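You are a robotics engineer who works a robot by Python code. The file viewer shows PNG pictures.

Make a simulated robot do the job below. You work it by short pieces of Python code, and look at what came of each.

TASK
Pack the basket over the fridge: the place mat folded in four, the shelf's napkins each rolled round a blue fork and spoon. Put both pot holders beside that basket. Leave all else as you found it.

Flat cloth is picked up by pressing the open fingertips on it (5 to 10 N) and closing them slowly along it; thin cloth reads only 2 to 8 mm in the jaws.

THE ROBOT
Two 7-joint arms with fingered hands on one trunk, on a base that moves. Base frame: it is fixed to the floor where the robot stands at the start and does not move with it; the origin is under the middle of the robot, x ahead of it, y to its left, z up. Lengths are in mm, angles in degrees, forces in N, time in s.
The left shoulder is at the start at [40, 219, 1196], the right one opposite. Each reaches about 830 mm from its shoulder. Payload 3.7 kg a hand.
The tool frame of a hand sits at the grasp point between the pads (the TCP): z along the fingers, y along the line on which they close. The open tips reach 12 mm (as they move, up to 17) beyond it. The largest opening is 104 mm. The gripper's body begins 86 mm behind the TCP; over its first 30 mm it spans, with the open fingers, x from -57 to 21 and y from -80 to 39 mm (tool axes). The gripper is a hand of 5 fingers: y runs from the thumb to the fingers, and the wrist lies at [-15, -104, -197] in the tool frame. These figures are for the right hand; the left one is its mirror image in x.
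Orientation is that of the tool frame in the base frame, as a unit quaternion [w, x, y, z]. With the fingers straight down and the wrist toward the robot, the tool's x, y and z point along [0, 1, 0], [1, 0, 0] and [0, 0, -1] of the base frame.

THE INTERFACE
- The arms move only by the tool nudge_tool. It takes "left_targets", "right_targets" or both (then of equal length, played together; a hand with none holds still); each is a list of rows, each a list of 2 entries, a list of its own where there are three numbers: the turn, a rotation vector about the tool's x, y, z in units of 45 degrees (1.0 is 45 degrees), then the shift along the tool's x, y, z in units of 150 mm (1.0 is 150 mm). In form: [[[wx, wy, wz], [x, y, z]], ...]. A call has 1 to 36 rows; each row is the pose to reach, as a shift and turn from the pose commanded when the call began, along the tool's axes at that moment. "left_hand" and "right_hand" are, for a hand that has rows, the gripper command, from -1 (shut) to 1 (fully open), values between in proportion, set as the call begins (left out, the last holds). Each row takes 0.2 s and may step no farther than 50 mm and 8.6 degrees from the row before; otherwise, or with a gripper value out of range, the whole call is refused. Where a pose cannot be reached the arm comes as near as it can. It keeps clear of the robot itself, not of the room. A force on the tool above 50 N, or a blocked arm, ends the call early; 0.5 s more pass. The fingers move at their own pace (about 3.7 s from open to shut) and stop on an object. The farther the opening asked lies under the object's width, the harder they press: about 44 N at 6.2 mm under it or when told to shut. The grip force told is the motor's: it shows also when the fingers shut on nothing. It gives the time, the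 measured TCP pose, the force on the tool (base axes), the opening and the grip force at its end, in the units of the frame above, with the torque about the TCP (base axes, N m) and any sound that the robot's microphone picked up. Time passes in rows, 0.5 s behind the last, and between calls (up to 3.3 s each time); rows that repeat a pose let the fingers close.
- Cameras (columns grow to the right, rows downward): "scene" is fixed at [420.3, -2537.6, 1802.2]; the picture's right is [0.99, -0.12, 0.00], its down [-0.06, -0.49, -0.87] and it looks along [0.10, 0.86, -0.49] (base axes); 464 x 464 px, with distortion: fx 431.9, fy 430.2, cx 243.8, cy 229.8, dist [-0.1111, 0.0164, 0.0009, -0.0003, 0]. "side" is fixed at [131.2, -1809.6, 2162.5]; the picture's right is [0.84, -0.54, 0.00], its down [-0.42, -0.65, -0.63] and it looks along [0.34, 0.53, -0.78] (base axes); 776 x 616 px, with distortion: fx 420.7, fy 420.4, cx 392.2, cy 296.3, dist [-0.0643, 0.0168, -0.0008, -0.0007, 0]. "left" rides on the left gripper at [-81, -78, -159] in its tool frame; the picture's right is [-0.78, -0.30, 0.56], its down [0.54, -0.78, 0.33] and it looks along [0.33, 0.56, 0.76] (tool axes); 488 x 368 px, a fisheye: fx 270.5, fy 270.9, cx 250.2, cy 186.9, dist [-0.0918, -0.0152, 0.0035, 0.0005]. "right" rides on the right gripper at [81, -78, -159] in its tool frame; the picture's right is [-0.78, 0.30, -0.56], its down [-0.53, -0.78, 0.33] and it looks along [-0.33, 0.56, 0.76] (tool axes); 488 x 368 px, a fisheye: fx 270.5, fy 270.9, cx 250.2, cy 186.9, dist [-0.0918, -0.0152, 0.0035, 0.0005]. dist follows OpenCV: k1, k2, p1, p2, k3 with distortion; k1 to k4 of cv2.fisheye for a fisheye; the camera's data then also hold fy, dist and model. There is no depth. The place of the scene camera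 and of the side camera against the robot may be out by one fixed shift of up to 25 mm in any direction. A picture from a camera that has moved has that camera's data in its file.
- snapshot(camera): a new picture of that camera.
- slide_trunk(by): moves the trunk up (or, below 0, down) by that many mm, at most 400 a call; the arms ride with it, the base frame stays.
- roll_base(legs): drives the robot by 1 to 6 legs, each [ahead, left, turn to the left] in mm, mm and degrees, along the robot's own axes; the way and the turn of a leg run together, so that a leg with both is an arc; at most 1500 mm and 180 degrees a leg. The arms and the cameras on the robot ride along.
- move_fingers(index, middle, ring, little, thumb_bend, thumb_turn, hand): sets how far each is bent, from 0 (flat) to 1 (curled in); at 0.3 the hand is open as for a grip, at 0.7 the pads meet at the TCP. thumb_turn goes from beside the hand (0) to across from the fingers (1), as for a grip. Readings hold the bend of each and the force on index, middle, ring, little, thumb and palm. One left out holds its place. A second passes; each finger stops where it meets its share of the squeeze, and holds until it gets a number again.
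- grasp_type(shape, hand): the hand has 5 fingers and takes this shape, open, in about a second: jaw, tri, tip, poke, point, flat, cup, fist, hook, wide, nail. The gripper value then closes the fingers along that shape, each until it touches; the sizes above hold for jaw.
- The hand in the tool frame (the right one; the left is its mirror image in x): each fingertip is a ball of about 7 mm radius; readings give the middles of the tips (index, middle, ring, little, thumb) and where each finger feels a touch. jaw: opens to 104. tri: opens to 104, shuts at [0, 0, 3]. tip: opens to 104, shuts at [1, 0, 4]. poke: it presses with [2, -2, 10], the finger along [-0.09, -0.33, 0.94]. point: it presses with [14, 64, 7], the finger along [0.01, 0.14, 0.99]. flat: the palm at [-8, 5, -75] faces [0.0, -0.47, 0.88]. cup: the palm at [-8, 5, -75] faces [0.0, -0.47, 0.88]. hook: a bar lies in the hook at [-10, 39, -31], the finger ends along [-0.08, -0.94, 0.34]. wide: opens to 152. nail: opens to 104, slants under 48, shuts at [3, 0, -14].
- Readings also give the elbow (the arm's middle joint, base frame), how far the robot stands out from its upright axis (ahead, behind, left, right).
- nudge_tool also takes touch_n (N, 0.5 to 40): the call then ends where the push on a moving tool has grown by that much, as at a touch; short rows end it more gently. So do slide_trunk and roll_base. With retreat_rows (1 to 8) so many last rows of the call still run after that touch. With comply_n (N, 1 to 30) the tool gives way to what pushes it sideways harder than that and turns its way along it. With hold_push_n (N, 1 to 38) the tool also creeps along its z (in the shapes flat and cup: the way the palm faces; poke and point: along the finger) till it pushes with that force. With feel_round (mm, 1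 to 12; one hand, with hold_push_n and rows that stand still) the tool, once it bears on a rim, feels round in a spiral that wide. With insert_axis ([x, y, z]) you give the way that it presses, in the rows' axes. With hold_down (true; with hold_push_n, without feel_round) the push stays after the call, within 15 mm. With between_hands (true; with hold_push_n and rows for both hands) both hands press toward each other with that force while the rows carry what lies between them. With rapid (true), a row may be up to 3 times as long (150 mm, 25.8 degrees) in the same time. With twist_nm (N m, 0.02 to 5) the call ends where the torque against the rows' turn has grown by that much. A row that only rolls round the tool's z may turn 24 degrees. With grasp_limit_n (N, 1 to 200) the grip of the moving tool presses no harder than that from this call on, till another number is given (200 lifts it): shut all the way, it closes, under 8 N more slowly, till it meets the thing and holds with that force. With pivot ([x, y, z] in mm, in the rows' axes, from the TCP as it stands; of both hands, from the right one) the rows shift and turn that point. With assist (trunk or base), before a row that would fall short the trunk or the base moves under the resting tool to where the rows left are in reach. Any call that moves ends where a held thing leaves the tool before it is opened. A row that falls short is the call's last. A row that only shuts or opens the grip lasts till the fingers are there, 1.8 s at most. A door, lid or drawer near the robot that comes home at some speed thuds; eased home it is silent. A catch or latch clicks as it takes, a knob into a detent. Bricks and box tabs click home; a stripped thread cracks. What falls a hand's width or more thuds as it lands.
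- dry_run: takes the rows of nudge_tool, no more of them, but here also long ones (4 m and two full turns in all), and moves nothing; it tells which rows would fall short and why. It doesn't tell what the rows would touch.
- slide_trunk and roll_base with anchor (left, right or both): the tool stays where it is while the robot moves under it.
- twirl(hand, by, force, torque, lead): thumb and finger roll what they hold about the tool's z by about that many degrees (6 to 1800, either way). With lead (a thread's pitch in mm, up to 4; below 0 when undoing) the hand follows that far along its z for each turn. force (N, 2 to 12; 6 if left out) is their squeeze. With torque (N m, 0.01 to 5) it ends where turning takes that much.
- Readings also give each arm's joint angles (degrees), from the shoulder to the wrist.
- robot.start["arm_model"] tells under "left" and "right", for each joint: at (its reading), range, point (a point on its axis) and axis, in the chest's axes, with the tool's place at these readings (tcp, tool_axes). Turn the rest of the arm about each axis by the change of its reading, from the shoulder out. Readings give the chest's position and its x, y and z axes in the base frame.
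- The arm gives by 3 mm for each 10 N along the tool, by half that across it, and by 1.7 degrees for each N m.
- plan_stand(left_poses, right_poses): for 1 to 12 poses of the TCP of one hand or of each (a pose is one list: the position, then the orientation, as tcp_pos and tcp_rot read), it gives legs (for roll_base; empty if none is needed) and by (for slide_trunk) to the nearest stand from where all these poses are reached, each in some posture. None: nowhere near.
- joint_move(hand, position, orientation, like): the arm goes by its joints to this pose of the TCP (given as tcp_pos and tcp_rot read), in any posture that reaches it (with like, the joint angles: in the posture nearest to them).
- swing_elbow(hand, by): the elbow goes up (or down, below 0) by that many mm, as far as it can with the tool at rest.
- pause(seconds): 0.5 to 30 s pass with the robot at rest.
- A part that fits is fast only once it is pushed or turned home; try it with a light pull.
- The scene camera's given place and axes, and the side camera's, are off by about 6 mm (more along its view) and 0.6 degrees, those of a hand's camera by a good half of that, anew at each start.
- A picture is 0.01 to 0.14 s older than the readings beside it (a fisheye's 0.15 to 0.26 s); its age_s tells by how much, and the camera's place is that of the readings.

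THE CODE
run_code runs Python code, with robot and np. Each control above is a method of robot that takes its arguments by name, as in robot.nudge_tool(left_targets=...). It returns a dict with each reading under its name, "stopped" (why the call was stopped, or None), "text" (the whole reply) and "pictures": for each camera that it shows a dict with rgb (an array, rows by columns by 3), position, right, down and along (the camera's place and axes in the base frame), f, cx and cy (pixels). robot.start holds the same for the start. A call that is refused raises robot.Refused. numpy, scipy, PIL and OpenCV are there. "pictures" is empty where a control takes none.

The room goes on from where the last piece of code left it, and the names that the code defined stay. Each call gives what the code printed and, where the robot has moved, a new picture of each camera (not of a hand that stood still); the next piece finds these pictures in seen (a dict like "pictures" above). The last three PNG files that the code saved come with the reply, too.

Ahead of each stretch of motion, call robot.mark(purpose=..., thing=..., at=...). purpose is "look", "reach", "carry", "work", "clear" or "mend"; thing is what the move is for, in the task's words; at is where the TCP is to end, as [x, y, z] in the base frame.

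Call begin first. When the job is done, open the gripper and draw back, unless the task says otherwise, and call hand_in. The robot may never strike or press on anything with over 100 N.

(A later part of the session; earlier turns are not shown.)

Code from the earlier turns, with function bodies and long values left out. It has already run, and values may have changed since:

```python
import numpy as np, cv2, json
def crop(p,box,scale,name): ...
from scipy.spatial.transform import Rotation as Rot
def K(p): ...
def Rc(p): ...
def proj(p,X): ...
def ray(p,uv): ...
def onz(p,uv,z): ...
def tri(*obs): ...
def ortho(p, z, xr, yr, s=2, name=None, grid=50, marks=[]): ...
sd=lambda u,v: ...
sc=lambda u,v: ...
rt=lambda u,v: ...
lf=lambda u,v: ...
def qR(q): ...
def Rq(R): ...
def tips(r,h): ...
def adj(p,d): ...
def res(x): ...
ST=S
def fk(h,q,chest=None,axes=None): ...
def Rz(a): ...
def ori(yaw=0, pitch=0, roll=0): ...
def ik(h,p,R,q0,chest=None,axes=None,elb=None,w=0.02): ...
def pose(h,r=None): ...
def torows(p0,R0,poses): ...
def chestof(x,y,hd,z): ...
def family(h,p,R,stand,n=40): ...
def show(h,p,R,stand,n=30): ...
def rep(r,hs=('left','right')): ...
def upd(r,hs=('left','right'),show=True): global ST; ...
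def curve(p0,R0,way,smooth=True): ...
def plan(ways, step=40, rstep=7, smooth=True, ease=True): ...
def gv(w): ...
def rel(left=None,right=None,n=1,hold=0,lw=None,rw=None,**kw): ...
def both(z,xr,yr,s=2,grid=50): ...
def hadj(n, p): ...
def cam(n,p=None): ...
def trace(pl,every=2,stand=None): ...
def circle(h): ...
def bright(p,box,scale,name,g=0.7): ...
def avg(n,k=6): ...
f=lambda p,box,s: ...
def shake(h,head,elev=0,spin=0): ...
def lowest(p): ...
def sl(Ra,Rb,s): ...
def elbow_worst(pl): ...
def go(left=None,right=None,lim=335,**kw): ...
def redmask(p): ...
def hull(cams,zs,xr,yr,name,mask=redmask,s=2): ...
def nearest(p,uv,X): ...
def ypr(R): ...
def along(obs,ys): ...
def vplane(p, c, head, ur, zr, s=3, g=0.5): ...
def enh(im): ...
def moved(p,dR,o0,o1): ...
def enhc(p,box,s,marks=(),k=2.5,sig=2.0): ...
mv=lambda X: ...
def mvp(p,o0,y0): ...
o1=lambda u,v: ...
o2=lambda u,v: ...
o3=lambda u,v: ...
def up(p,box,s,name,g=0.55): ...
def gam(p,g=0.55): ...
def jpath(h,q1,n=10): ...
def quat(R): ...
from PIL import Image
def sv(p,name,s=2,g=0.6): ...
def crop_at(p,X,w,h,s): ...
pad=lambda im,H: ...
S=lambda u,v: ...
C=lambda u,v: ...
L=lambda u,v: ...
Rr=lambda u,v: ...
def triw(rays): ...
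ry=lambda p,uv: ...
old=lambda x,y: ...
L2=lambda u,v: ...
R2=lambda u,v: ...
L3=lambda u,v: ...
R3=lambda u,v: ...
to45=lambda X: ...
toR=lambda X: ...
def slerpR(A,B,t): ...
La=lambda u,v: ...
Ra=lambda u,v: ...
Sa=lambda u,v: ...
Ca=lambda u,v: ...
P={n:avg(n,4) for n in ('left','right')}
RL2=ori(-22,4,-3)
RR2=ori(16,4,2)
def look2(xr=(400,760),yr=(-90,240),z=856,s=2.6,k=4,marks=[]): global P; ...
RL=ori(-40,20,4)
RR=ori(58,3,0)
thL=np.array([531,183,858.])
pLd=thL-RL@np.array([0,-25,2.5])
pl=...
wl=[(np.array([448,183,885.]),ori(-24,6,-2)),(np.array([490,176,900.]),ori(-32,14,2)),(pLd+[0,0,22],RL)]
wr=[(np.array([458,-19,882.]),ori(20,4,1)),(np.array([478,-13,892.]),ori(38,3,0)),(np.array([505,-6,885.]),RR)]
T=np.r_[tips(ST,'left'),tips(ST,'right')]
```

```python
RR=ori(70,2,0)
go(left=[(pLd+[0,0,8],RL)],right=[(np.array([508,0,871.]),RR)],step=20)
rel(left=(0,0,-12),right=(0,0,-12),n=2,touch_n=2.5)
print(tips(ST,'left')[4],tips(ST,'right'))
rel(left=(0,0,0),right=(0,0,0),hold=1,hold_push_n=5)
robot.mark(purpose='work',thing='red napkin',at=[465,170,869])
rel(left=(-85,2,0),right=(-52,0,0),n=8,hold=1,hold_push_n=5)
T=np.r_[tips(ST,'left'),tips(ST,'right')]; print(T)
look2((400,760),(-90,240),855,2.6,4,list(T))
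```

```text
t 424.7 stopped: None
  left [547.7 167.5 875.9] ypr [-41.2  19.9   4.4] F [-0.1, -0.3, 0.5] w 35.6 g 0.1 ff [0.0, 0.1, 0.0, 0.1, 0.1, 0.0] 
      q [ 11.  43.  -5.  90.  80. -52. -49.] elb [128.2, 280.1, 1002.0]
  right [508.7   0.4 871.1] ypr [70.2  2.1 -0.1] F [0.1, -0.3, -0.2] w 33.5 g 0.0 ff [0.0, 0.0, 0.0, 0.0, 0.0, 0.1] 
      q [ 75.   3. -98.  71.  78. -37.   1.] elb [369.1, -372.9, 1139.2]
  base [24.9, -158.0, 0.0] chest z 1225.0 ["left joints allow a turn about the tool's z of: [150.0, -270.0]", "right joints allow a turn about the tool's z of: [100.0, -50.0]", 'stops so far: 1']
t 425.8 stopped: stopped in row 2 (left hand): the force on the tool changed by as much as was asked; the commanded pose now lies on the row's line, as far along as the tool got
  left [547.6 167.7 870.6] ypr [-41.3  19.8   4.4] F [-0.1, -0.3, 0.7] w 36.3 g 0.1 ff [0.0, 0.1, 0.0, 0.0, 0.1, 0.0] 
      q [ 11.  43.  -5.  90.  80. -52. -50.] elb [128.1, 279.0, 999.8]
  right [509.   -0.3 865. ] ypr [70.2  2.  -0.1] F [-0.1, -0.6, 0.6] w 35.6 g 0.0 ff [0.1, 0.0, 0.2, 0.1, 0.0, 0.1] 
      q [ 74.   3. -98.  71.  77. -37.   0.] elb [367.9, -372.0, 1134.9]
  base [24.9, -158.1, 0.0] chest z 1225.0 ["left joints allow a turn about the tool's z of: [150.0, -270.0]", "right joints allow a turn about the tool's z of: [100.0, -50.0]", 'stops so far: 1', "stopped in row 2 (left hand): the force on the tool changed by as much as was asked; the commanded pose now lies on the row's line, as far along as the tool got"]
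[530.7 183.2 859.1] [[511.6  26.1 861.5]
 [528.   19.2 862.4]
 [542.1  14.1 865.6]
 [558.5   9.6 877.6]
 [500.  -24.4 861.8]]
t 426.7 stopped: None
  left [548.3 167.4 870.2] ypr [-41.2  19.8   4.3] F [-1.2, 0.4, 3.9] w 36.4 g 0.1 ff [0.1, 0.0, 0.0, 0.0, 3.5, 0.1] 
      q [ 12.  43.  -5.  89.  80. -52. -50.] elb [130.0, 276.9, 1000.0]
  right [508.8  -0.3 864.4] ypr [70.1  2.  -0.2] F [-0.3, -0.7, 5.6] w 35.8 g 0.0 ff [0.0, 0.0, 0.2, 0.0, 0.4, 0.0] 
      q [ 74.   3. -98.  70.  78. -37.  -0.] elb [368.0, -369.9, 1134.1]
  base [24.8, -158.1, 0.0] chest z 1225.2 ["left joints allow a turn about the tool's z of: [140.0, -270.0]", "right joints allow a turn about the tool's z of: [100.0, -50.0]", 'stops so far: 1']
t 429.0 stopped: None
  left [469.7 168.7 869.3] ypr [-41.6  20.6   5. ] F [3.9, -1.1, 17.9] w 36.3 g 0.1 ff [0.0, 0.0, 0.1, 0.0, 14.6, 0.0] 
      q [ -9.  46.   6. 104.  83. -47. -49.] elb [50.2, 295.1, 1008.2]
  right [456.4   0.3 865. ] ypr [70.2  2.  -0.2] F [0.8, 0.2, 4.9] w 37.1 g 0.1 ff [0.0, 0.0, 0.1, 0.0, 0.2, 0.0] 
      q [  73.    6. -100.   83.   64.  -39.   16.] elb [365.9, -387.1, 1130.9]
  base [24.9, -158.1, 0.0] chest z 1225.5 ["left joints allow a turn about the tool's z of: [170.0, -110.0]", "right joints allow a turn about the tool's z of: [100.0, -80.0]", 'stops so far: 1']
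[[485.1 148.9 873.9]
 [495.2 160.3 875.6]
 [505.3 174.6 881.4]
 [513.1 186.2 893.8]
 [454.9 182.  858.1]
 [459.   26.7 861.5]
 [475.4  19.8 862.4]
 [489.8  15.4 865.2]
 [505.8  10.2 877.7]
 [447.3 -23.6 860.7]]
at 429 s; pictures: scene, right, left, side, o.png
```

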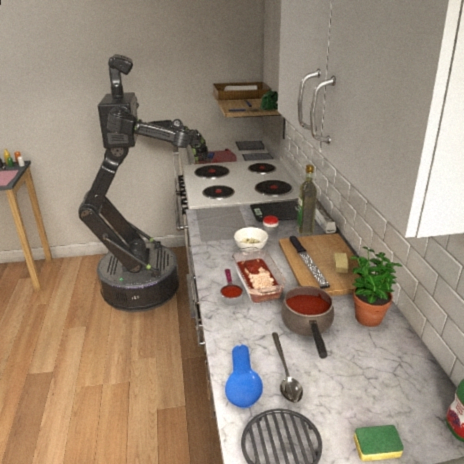

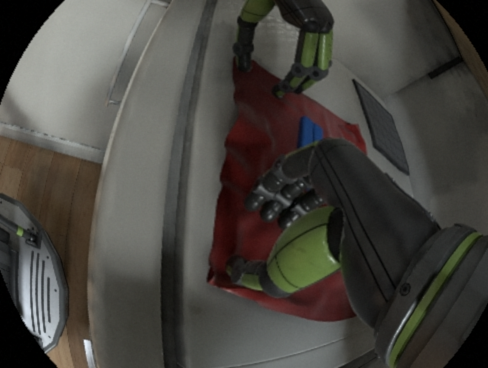

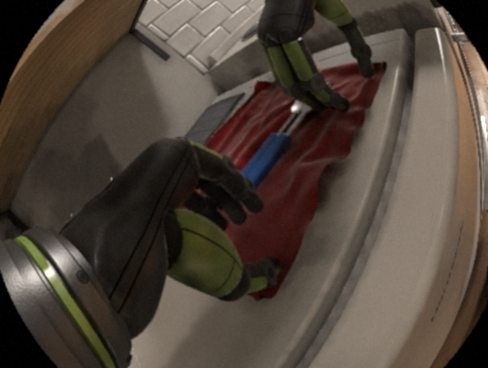

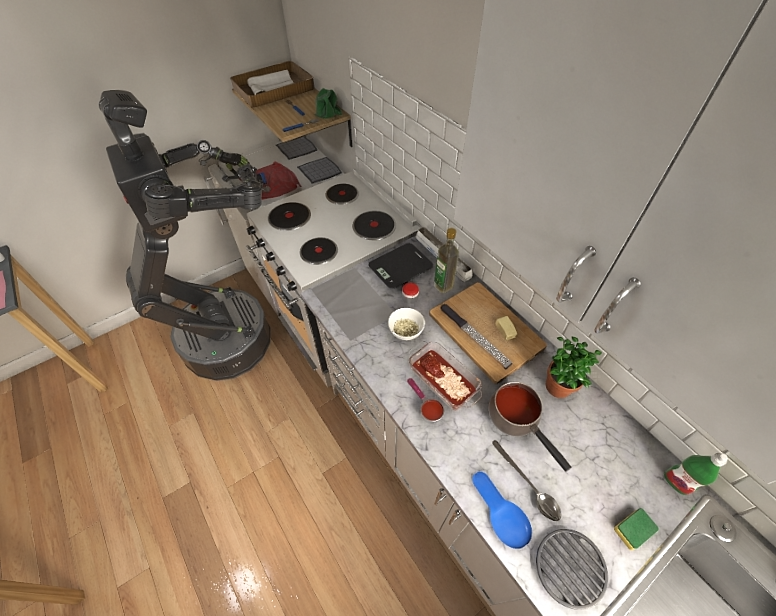

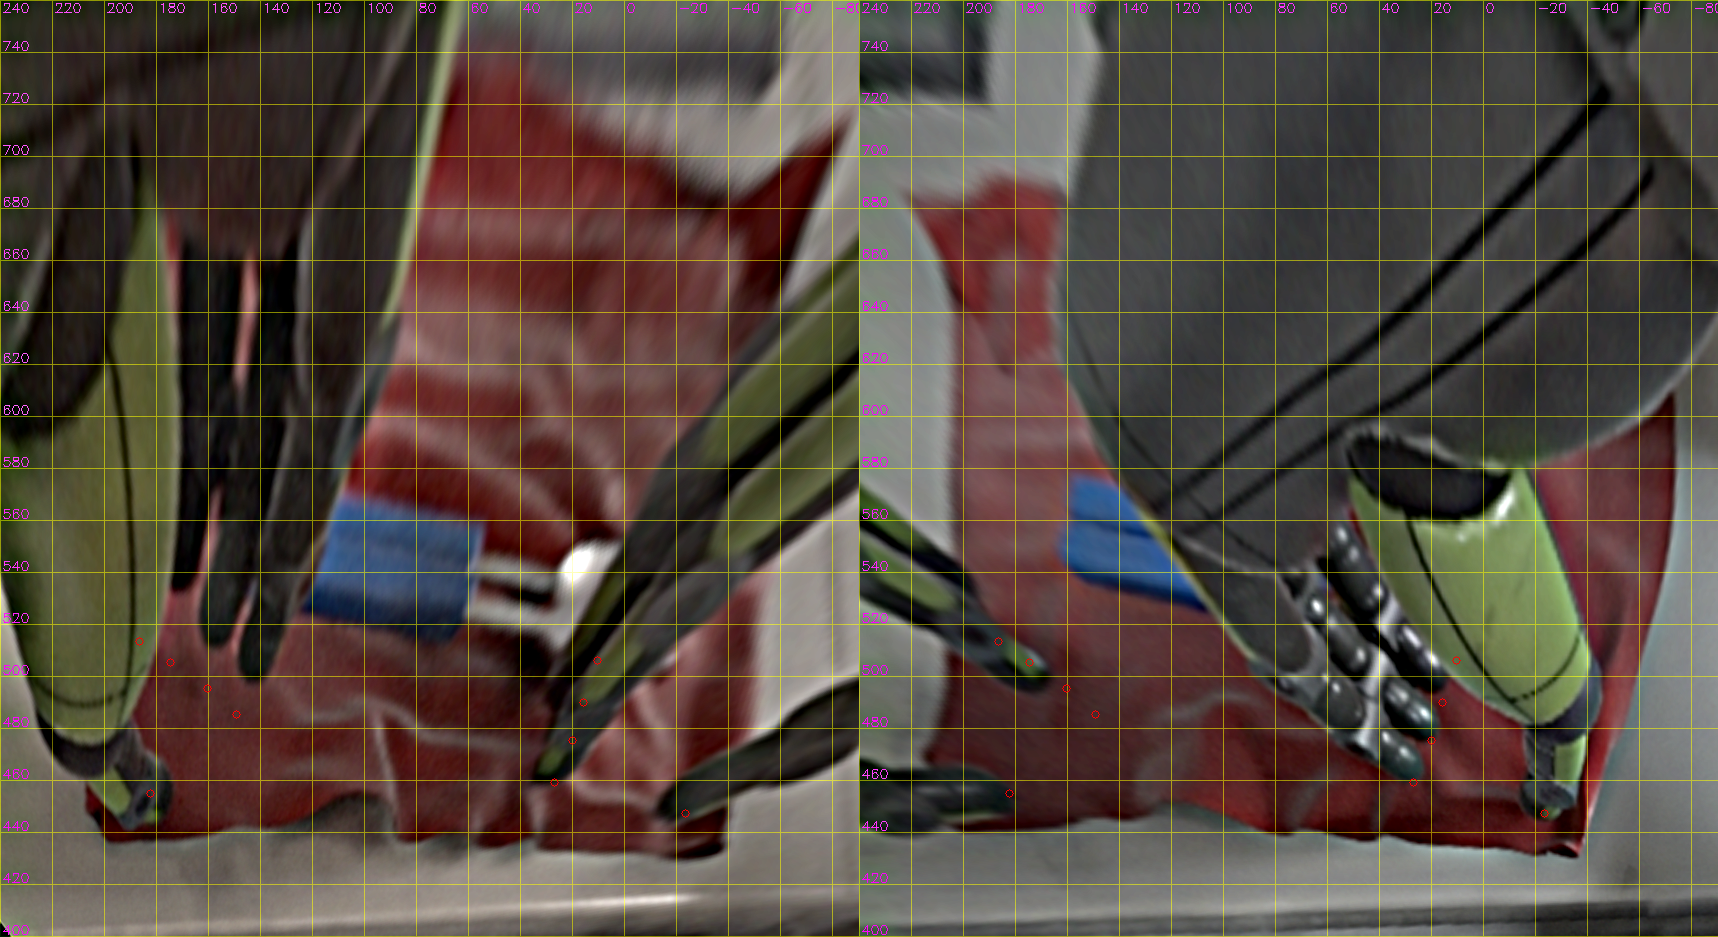

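```python
p,R0=pose('left'); th=tips(ST,'left')[4]; off=R0.T@(th-p)
wl=[]
for t in (0.25,0.6,1.0):
    Rt=slerpR(R0,ori(-47,2,0),t); wl.append((th+[4*t,0,4.5+1.0*t]-Rt@off,Rt))
go(left=wl,rstep=6,hold=1)
print(tips(ST,'left'))
rel(left=(0,0,0),right=(0,0,0),hold=2,hold_push_n=7)
T=np.r_[tips(ST,'left'),tips(ST,'right')]; print(T)
look2((400,620),(-90,240),855,2.6,4,list(T))
```

```text
t 432.2 stopped: None
  left [471.6 165.8 862.8] ypr [-46.9   1.6  -0.4] F [-1.6, -0.5, 10.0] w 41.6 g 0.1 ff [0.0, 0.0, 0.0, 0.0, 0.7, 0.0] 
      q [ 11.  51. -11.  99.  75. -66. -36.] elb [119.9, 310.0, 1032.0]
  base [24.8, -158.0, 0.0] chest z 1225.4 ["left joints allow a turn about the tool's z of: [150.0, -160.0]", 'stops so far: 1']
[[484.9 144.3 859.6]
 [496.5 154.3 859.7]
 [509.6 166.5 864.2]
 [522.1 175.  875.2]
 [450.  189.6 858.7]]
t 433.3 stopped: None
  left [471.4 165.2 860. ] ypr [-47.    1.7  -0.6] F [-0.1, -0.5, 1.9] w 24.6 g 3.7 ff [0.0, 0.1, 0.1, 0.0, 0.0, 0.0] 
      q [ 10.  51. -11.  99.  75. -65. -37.] elb [118.9, 308.9, 1031.1]
  right [456.2   0.5 864.6] ypr [70.2  1.9 -0.2] F [-0.6, -0.8, 7.2] w 36.5 g 0.2 ff [0.0, 0.1, 0.1, 0.1, 0.5, 0.0] 
      q [  73.    6. -100.   84.   64.  -39.   17.] elb [365.9, -387.9, 1131.0]
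  base [24.9, -158.1, 0.0] chest z 1225.0 ["left joints allow a turn about the tool's z of: [150.0, -160.0]", "right joints allow a turn about the tool's z of: [100.0, -80.0]", 'stops so far: 1']
[[476.6 150.8 858.4]
 [491.4 160.3 857.9]
 [502.6 172.6 859.5]
 [513.5 181.5 872.5]
 [462.7 172.5 860.3]
 [458.8  26.9 861. ]
 [475.2  20.  862. ]
 [489.6  15.6 864.8]
 [505.6  10.4 877.3]
 [447.2 -23.1 860.6]]
at 433 s; pictures: scene, left, side, o.png
```

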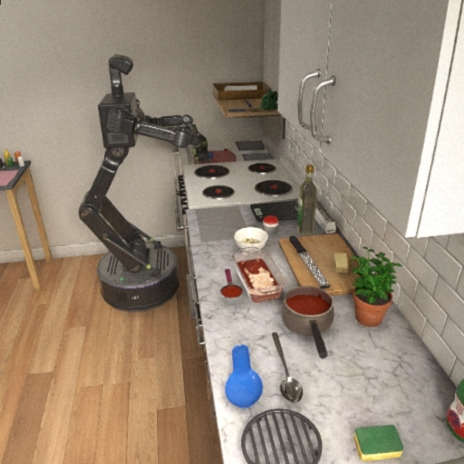

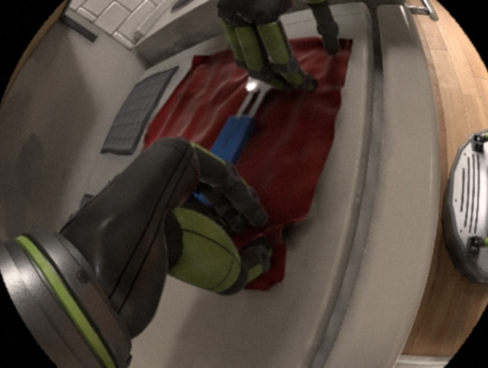

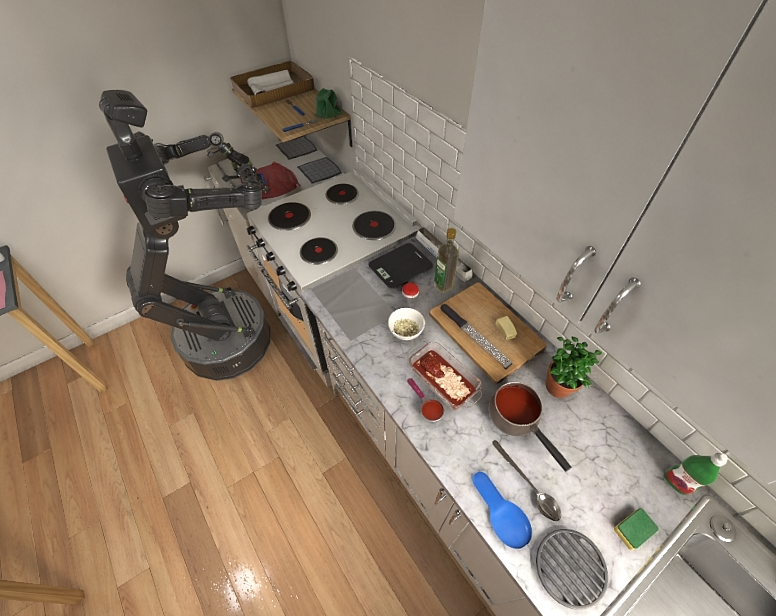

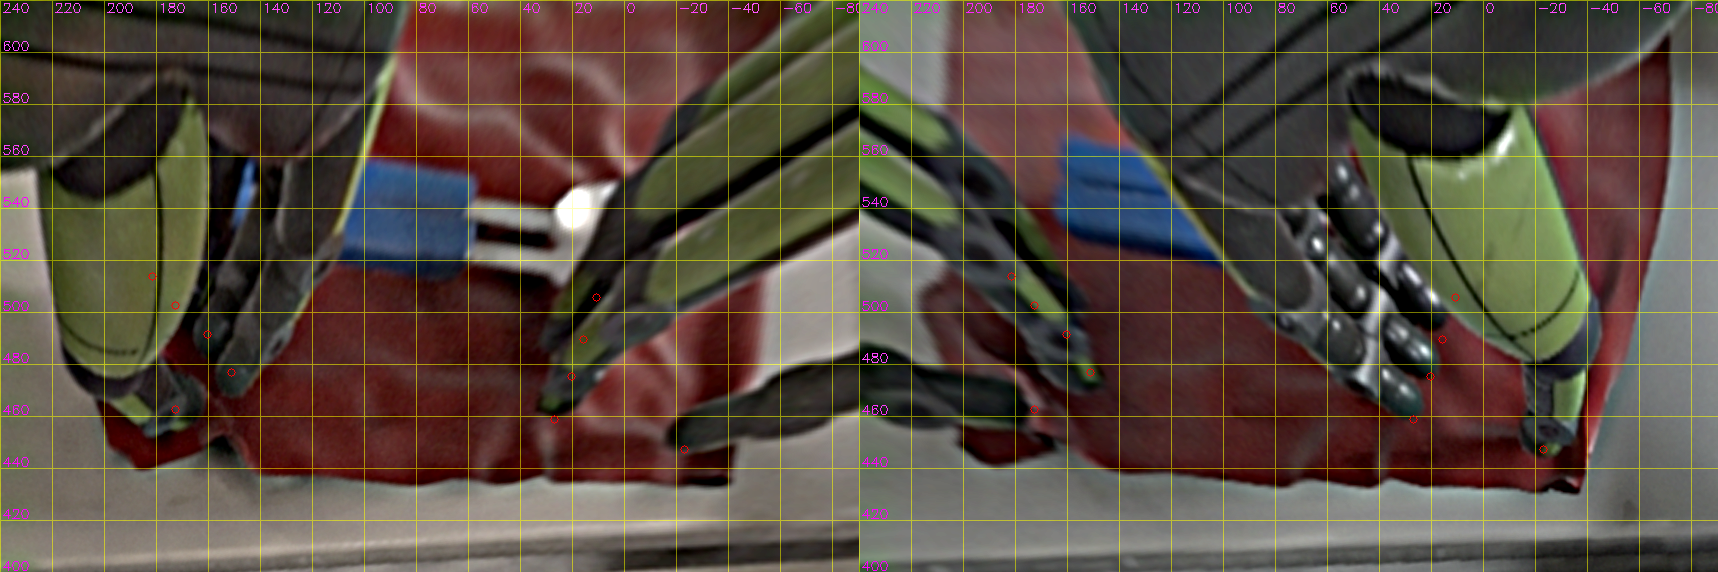

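```python
robot.mark(purpose='work',thing='red napkin',at=[471,165,861])
rel(left=(0,0,0),right=(0,0,0),hold=7,hold_push_n=7,lw=0,rw=0)
T=np.r_[tips(ST,'left'),tips(ST,'right')]; print(T)
P={n:avg(n,4) for n in ('left','right')}
Image.fromarray(np.hstack([enhc(P['left'],(170,10,400,320),3,k=2),enhc(P['right'],(150,10,380,320),3,k=2)])).save('o.png')
```

```text
t 437.0 stopped: None
  left [471.6 165.8 861.7] ypr [-46.9   2.   -0.5] F [0.1, 0.9, 7.3] w 0.0 g 44.3 ff [0.0, 0.0, 0.0, 0.0, 0.0, 0.0] 
      q [ 10.  51. -11.  99.  76. -65. -37.] elb [118.8, 310.2, 1031.8]
  right [455.8   0.6 864. ] ypr [70.2  2.2 -0.2] F [0.6, -0.9, 7.2] w 0.0 g 44.2 ff [0.0, 0.1, 0.0, 0.0, 0.0, 0.0] 
      q [  73.    6. -100.   84.   63.  -39.   17.] elb [366.0, -389.0, 1129.0]
  base [24.9, -158.1, 0.0] chest z 1225.2 ["left joints allow a turn about the tool's z of: [150.0, -160.0]", "right joints allow a turn about the tool's z of: [100.0, -80.0]", 'stops so far: 1']
[[472.4 153.9 856.7]
 [480.9 170.7 859.9]
 [492.4 185.  861.1]
 [503.9 195.2 873. ]
 [470.8 164.8 863.2]
 [451.5   5.6 860.5]
 [465.6  -2.9 860.2]
 [480.4  -9.2 863.2]
 [496.5 -12.4 876. ]
 [455.7  -5.4 860.6]]
at 437 s; pictures: scene, right, left, side, o.png
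```

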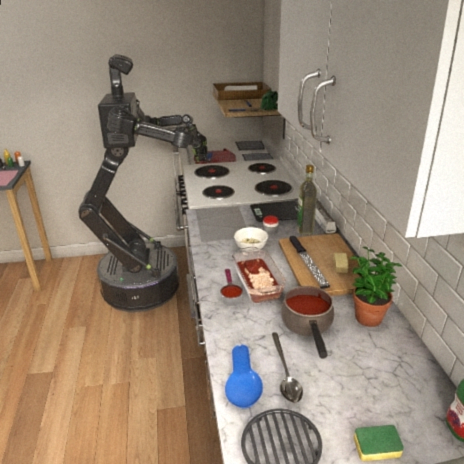

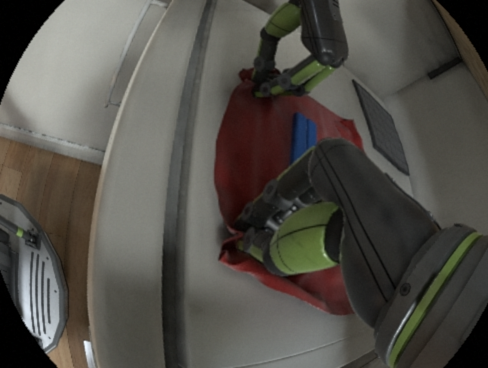

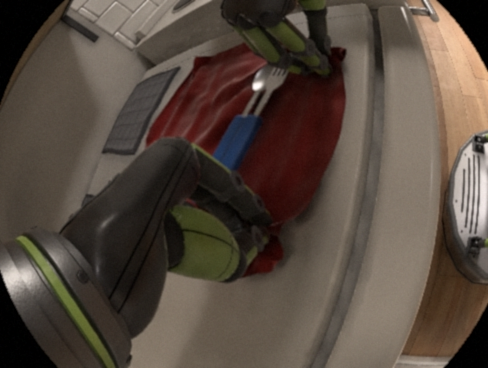

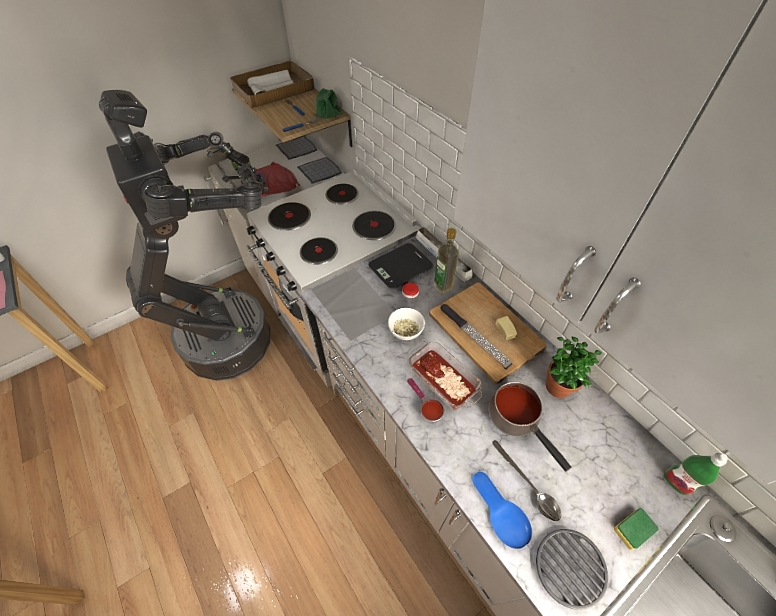

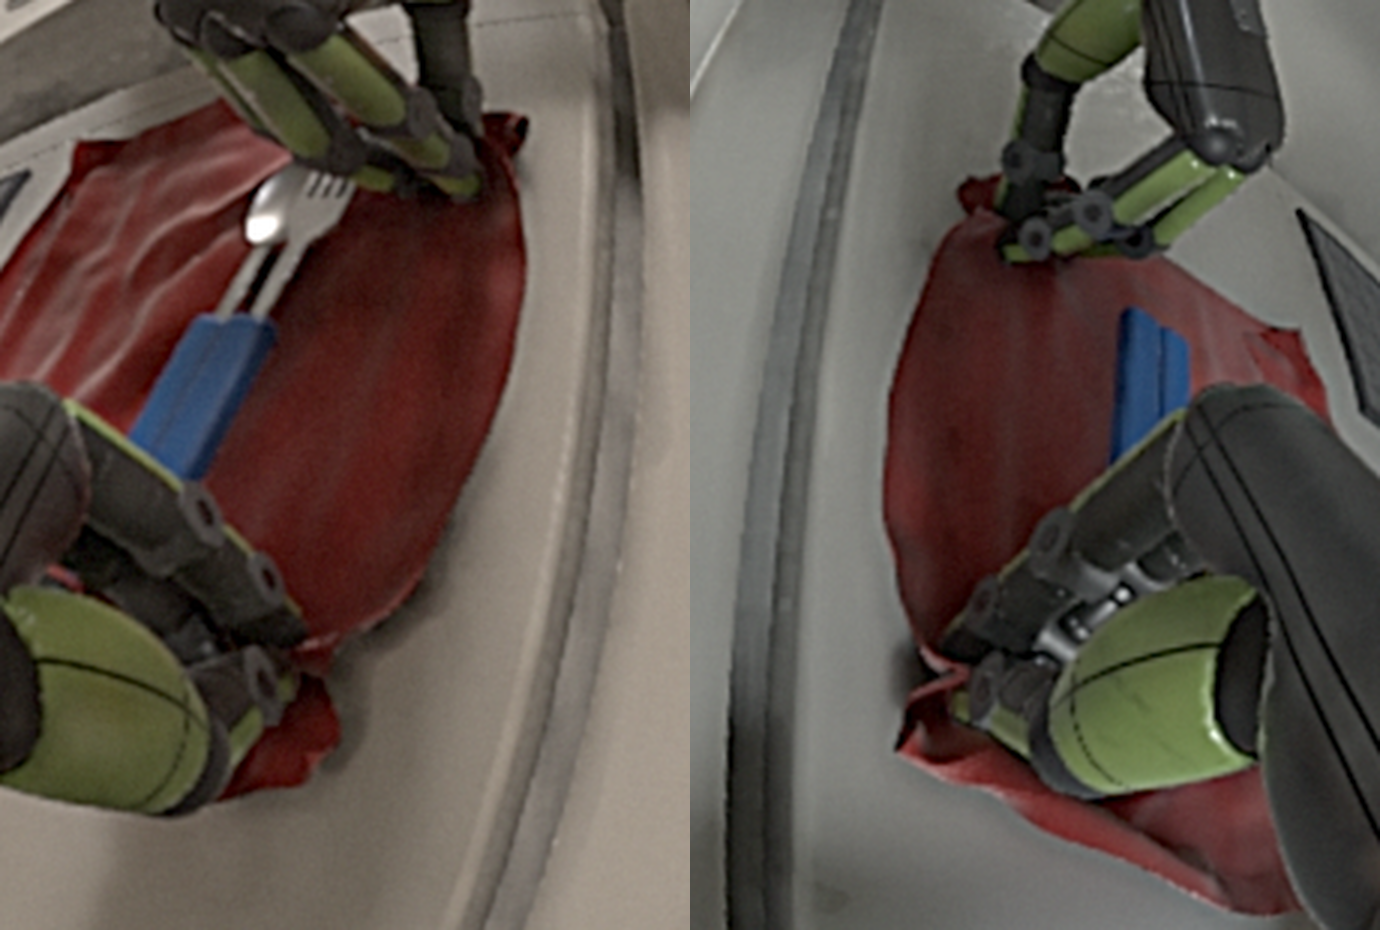

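```python
Ry=lambda a:Rot.from_euler('y',a,degrees=True).as_matrix()
pL,RL=pose('left'); pR,RR=pose('right')
wl=[(np.array([x,166.,z]),Ry(a)@RL) for x,z,a in [(474,882,2),(490,906,6),(527,920,12),(560,911,17),(578,893,20)]]
wr=[(np.array([x,1.,z]),Ry(a)@Rz(-b)@RR) for x,z,a,b in [(458,882,1,1),(473,900,4,4),(503,910,9,8),(532,904,13,12),(550,893,15,15)]]
print(Ry(20)@np.array([0,0,-1]))
pl=go(left=wl,right=wr,step=14,dry=True); trace(pl,3); print(elbow_worst(pl))
```

```text
[-0.3  0.  -0.9]
12 rows: every row is in reach
l [472. 166. 869.] [ 12.  51. -11.  98.  76. -67. -36.] 0.0 E [ 123.  311. 1033.] W [ 410.  259. 1063.]
l [488. 166. 905.] [ 23.  51. -15.  94.  77. -77. -32.] 0.0 E [ 161.  308. 1045.] W [ 444.  259. 1103.]
l [526. 166. 920.] [ 38.  45. -21.  80.  75. -86. -33.] 0.0 E [ 218.  284. 1055.] W [ 503.  259. 1122.]
l [564. 166. 908.] [ 50.  37. -27.  60.  72. -89. -39.] 0.0 E [ 272.  250. 1072.] W [ 563.  259. 1112.]
l [578. 166. 893.] [ 54.  33. -29.  49.  71. -89. -43.] 0.0 E [ 293.  231. 1081.] W [ 584.  259. 1097.]
r [456.   1. 870.] [ 73.   6. -99.  84.  64. -39.  16.] 0.0 E [ 366. -387. 1133.] W [ 432. -109. 1063.]
r [472.   1. 899.] [ 76.   6. -97.  81.  71. -43.  15.] 0.0 E [ 370. -384. 1148.] W [ 453. -107. 1094.]
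r [502.   1. 910.] [ 76.   3. -93.  71.  81. -46.   8.] 0.0 E [ 371. -368. 1151.] W [ 493. -105. 1107.]
r [536.   1. 902.] [ 75.  -2. -90.  56.  88. -50.   1.] 0.0 E [ 368. -339. 1145.] W [ 534. -101. 1101.]
r [550.   1. 893.] [ 74.  -6. -89.  48.  90. -51.  -2.] 0.0 E [ 364. -322. 1141.] W [ 549.  -99. 1093.]
318.6037369038128
at 441 s; pictures: scene, side
```

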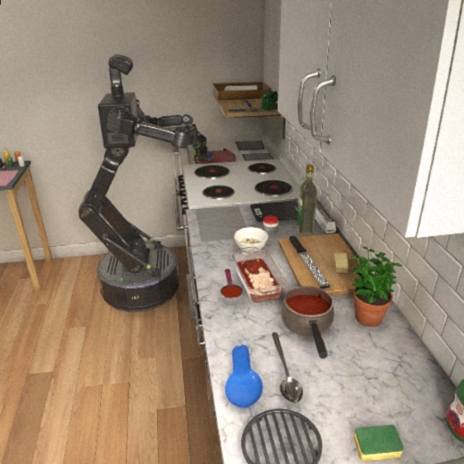

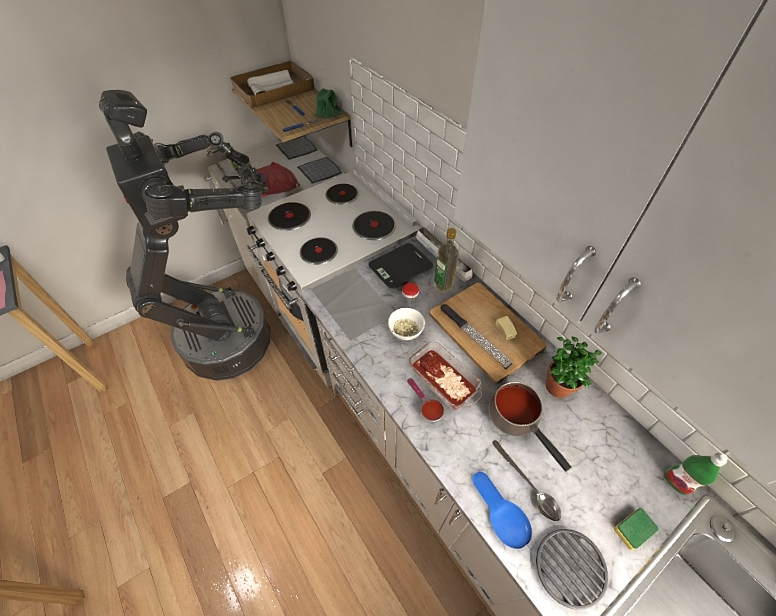

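```python
wl=[(np.array([x,166.,z]),Ry(a)@RL) for x,z,a in [(474,884,1),(490,908,3),(527,921,6),(560,912,8),(578,895,10)]]
wr=[(np.array([x,1.,z]),Ry(a)@Rz(-b)@RR) for x,z,a,b in [(458,884,1,1),(473,902,4,4),(503,912,9,8),(532,906,13,12),(550,895,15,15)]]
robot.mark(purpose='work',thing='red napkin',at=[578,166,893])
go(left=wl,right=wr,step=13,hold=1)
T=np.r_[tips(ST,'left'),tips(ST,'right')]; print(T)
look2((440,760),(-90,240),865,2.6,4)
Image.fromarray(np.hstack([enhc(P['left'],(170,10,450,340),3,k=2),enhc(P['right'],(100,10,380,340),3,k=2)])).save('c.png')
```

```text
t 444.2 stopped: None
  left [577.6 165.  891. ] ypr [-47.2  -5.1  -8. ] F [-0.3, -0.6, 0.3] w 0.0 g 44.7 ff [0.0, 0.1, 0.1, 0.0, 0.0, 0.1] 
      q [ 45.  38. -25.  65.  72. -82. -41.] elb [255.1, 254.1, 1058.0]
  right [551.    0.4 891.6] ypr [55.5 -6.6 11.9] F [0.2, 0.1, 0.1] w 0.0 g 43.8 ff [0.1, 0.1, 0.1, 0.0, 0.1, 0.0] 
      q [ 74.  -5. -88.  50.  88. -52.  -1.] elb [366.0, -327.1, 1140.0]
  base [24.9, -158.1, 0.0] chest z 1225.0 ["left joints allow a turn about the tool's z of: [40.0, -170.0]", "right joints allow a turn about the tool's z of: [70.0, -20.0]", 'stops so far: 1']
[[577.5 153.1 885.9]
 [585.6 169.3 886.1]
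 [598.  184.2 886.8]
 [611.5 194.4 896.4]
 [577.  164.  892.6]
 [545.6   7.1 888.7]
 [558.3  -5.6 885.8]
 [571.3 -15.5 885.4]
 [588.8 -22.7 894.1]
 [548.5  -5.4 888.8]]
at 444 s; pictures: scene, right, left, side, o.png, c.png
```

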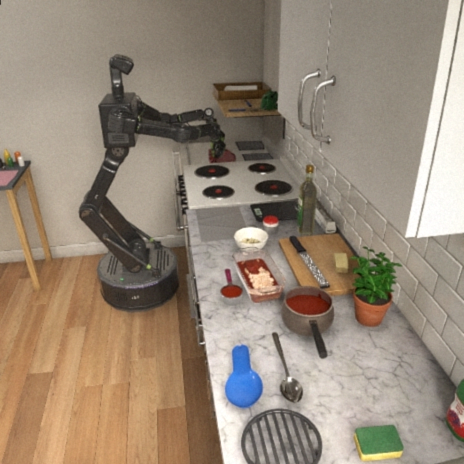

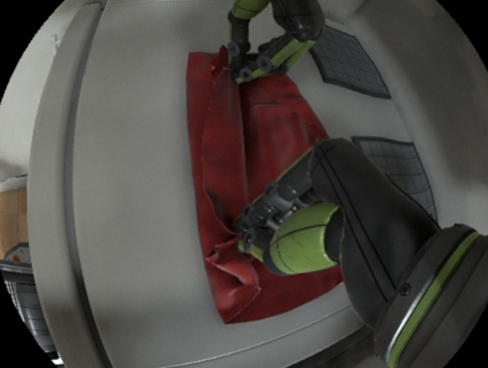

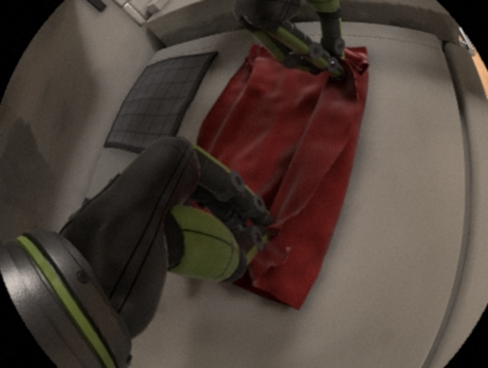

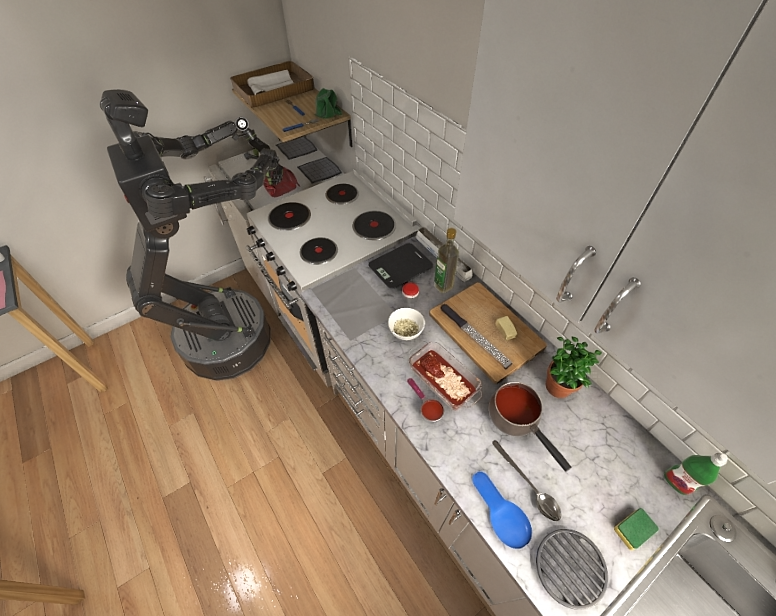

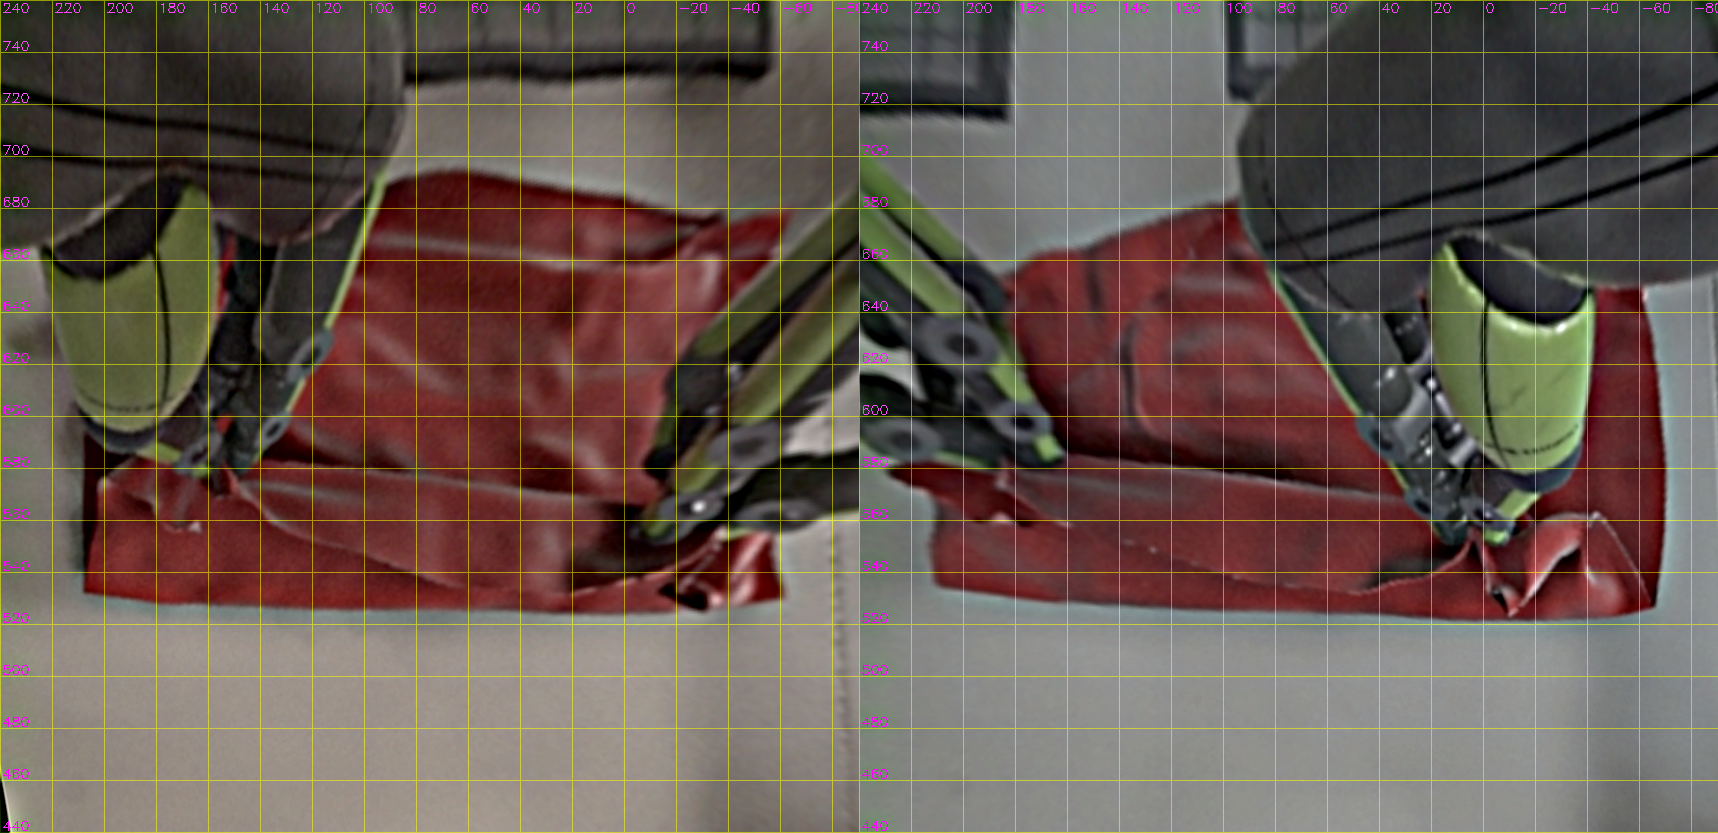

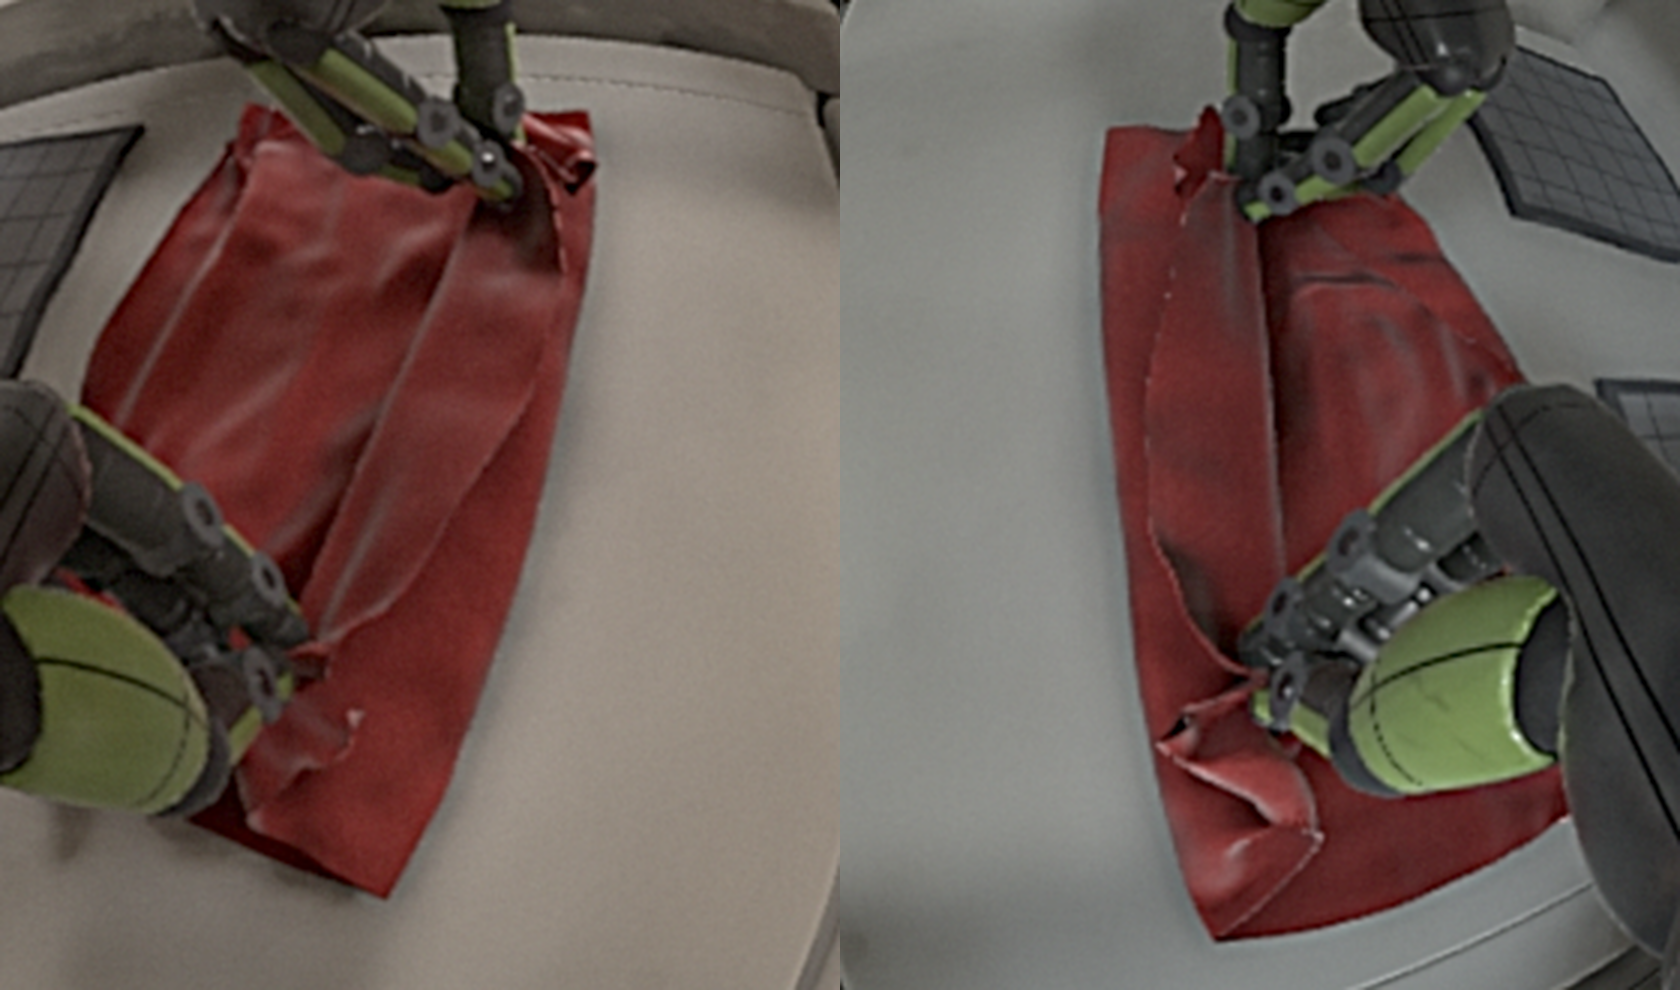

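```python
rel(left=(6,0,-9),right=(16,0,-7),n=2)
robot.mark(purpose='clear',thing='red napkin',at=[590,170,915])
rel(left=(0,0,0),right=(0,0,0),hold=3,lw=28,rw=28)
pL,RL=pose('left'); pR,RR=pose('right')
wl=[(pL+[2,2,22],RL),(np.array([610,178,918.]),ori(-32,18,0))]
wr=[(pR+[2,-2,22],RR),(np.array([605,-22,918.]),ori(35,16,0))]
go(left=wl,right=wr,lw=36,rw=36,step=25,hold=1)
look2((440,760),(-90,240),860,2.6,6)
Image.fromarray(np.hstack([enhc(P['left'],(170,10,488,368),2.7,k=2),enhc(P['right'],(0,10,330,368),2.7,k=2)])).save('c.png')
```

```text
t 445.1 stopped: None
  left [584.3 165.  882.2] ypr [-47.3  -5.1  -8.1] F [-0.3, -0.5, 0.2] w 0.0 g 43.5 ff [0.0, 0.0, 0.0, 0.1, 0.0, 0.0] 
      q [ 46.  37. -26.  62.  72. -81. -43.] elb [260.9, 247.9, 1057.9]
  right [566.8   1.1 883.9] ypr [55.5 -6.6 12. ] F [-0.4, -0.2, -0.1] w 0.0 g 44.5 ff [0.1, 0.1, 0.0, 0.0, 0.0, 0.1] 
      q [ 73.  -8. -86.  41.  90. -52.  -8.] elb [361.0, -307.7, 1137.1]
  base [24.9, -158.0, 0.0] chest z 1225.0 ["left joints allow a turn about the tool's z of: [30.0, -160.0]", "right joints allow a turn about the tool's z of: [60.0, -10.0]", 'stops so far: 1']
t 447.4 stopped: None
  left [584.2 165.1 881.7] ypr [-47.2  -5.1  -8.1] F [-0.1, -0.2, 0.3] w 30.0 g 0.1 ff [0.0, 0.0, 0.1, 0.0, 0.1, 0.0] 
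      q [ 46.  37. -26.  62.  72. -81. -43.] elb [260.9, 247.9, 1057.9]
  right [566.8  -0.3 884.8] ypr [55.4 -6.6 11.9] F [0.2, -0.1, 0.0] w 28.6 g 0.1 ff [0.0, 0.0, 0.0, 0.0, 0.0, 0.1] 
      q [ 73.  -8. -86.  41.  90. -52.  -7.] elb [362.0, -310.0, 1136.9]
  base [24.9, -158.1, 0.0] chest z 1225.0 ["left joints allow a turn about the tool's z of: [30.0, -160.0]", "right joints allow a turn about the tool's z of: [60.0, -10.0]", 'stops so far: 1']
t 449.6 stopped: None
  left [609.7 178.  918.4] ypr [-32.   18.1  -0.1] F [-0.4, -0.3, 0.4] w 36.7 g 0.0 ff [0.1, 0.0, 0.1, 0.0, 0.1, 0.1] 
      q [ 27.  41. -10.  82.  72. -56. -36.] elb [190.0, 271.1, 1020.0]
  right [604.5 -21.7 918.1] ypr [35.1 15.8  0.2] F [-0.1, -0.3, -0.1] w 35.3 g 0.0 ff [0.1, 0.0, 0.0, 0.0, 0.0, 0.1] 
      q [ 76.   6. -97.  75.  33. -40.  61.] elb [370.0, -387.9, 1144.1]
  base [24.9, -158.1, 0.0] chest z 1224.5 ["left joints allow a turn about the tool's z of: [80.0, -200.0]", "right joints allow a turn about the tool's z of: [80.0, -20.0]", 'stops so far: 1']
at 450 s; pictures: scene, right, left, side, o.png, c.png
```

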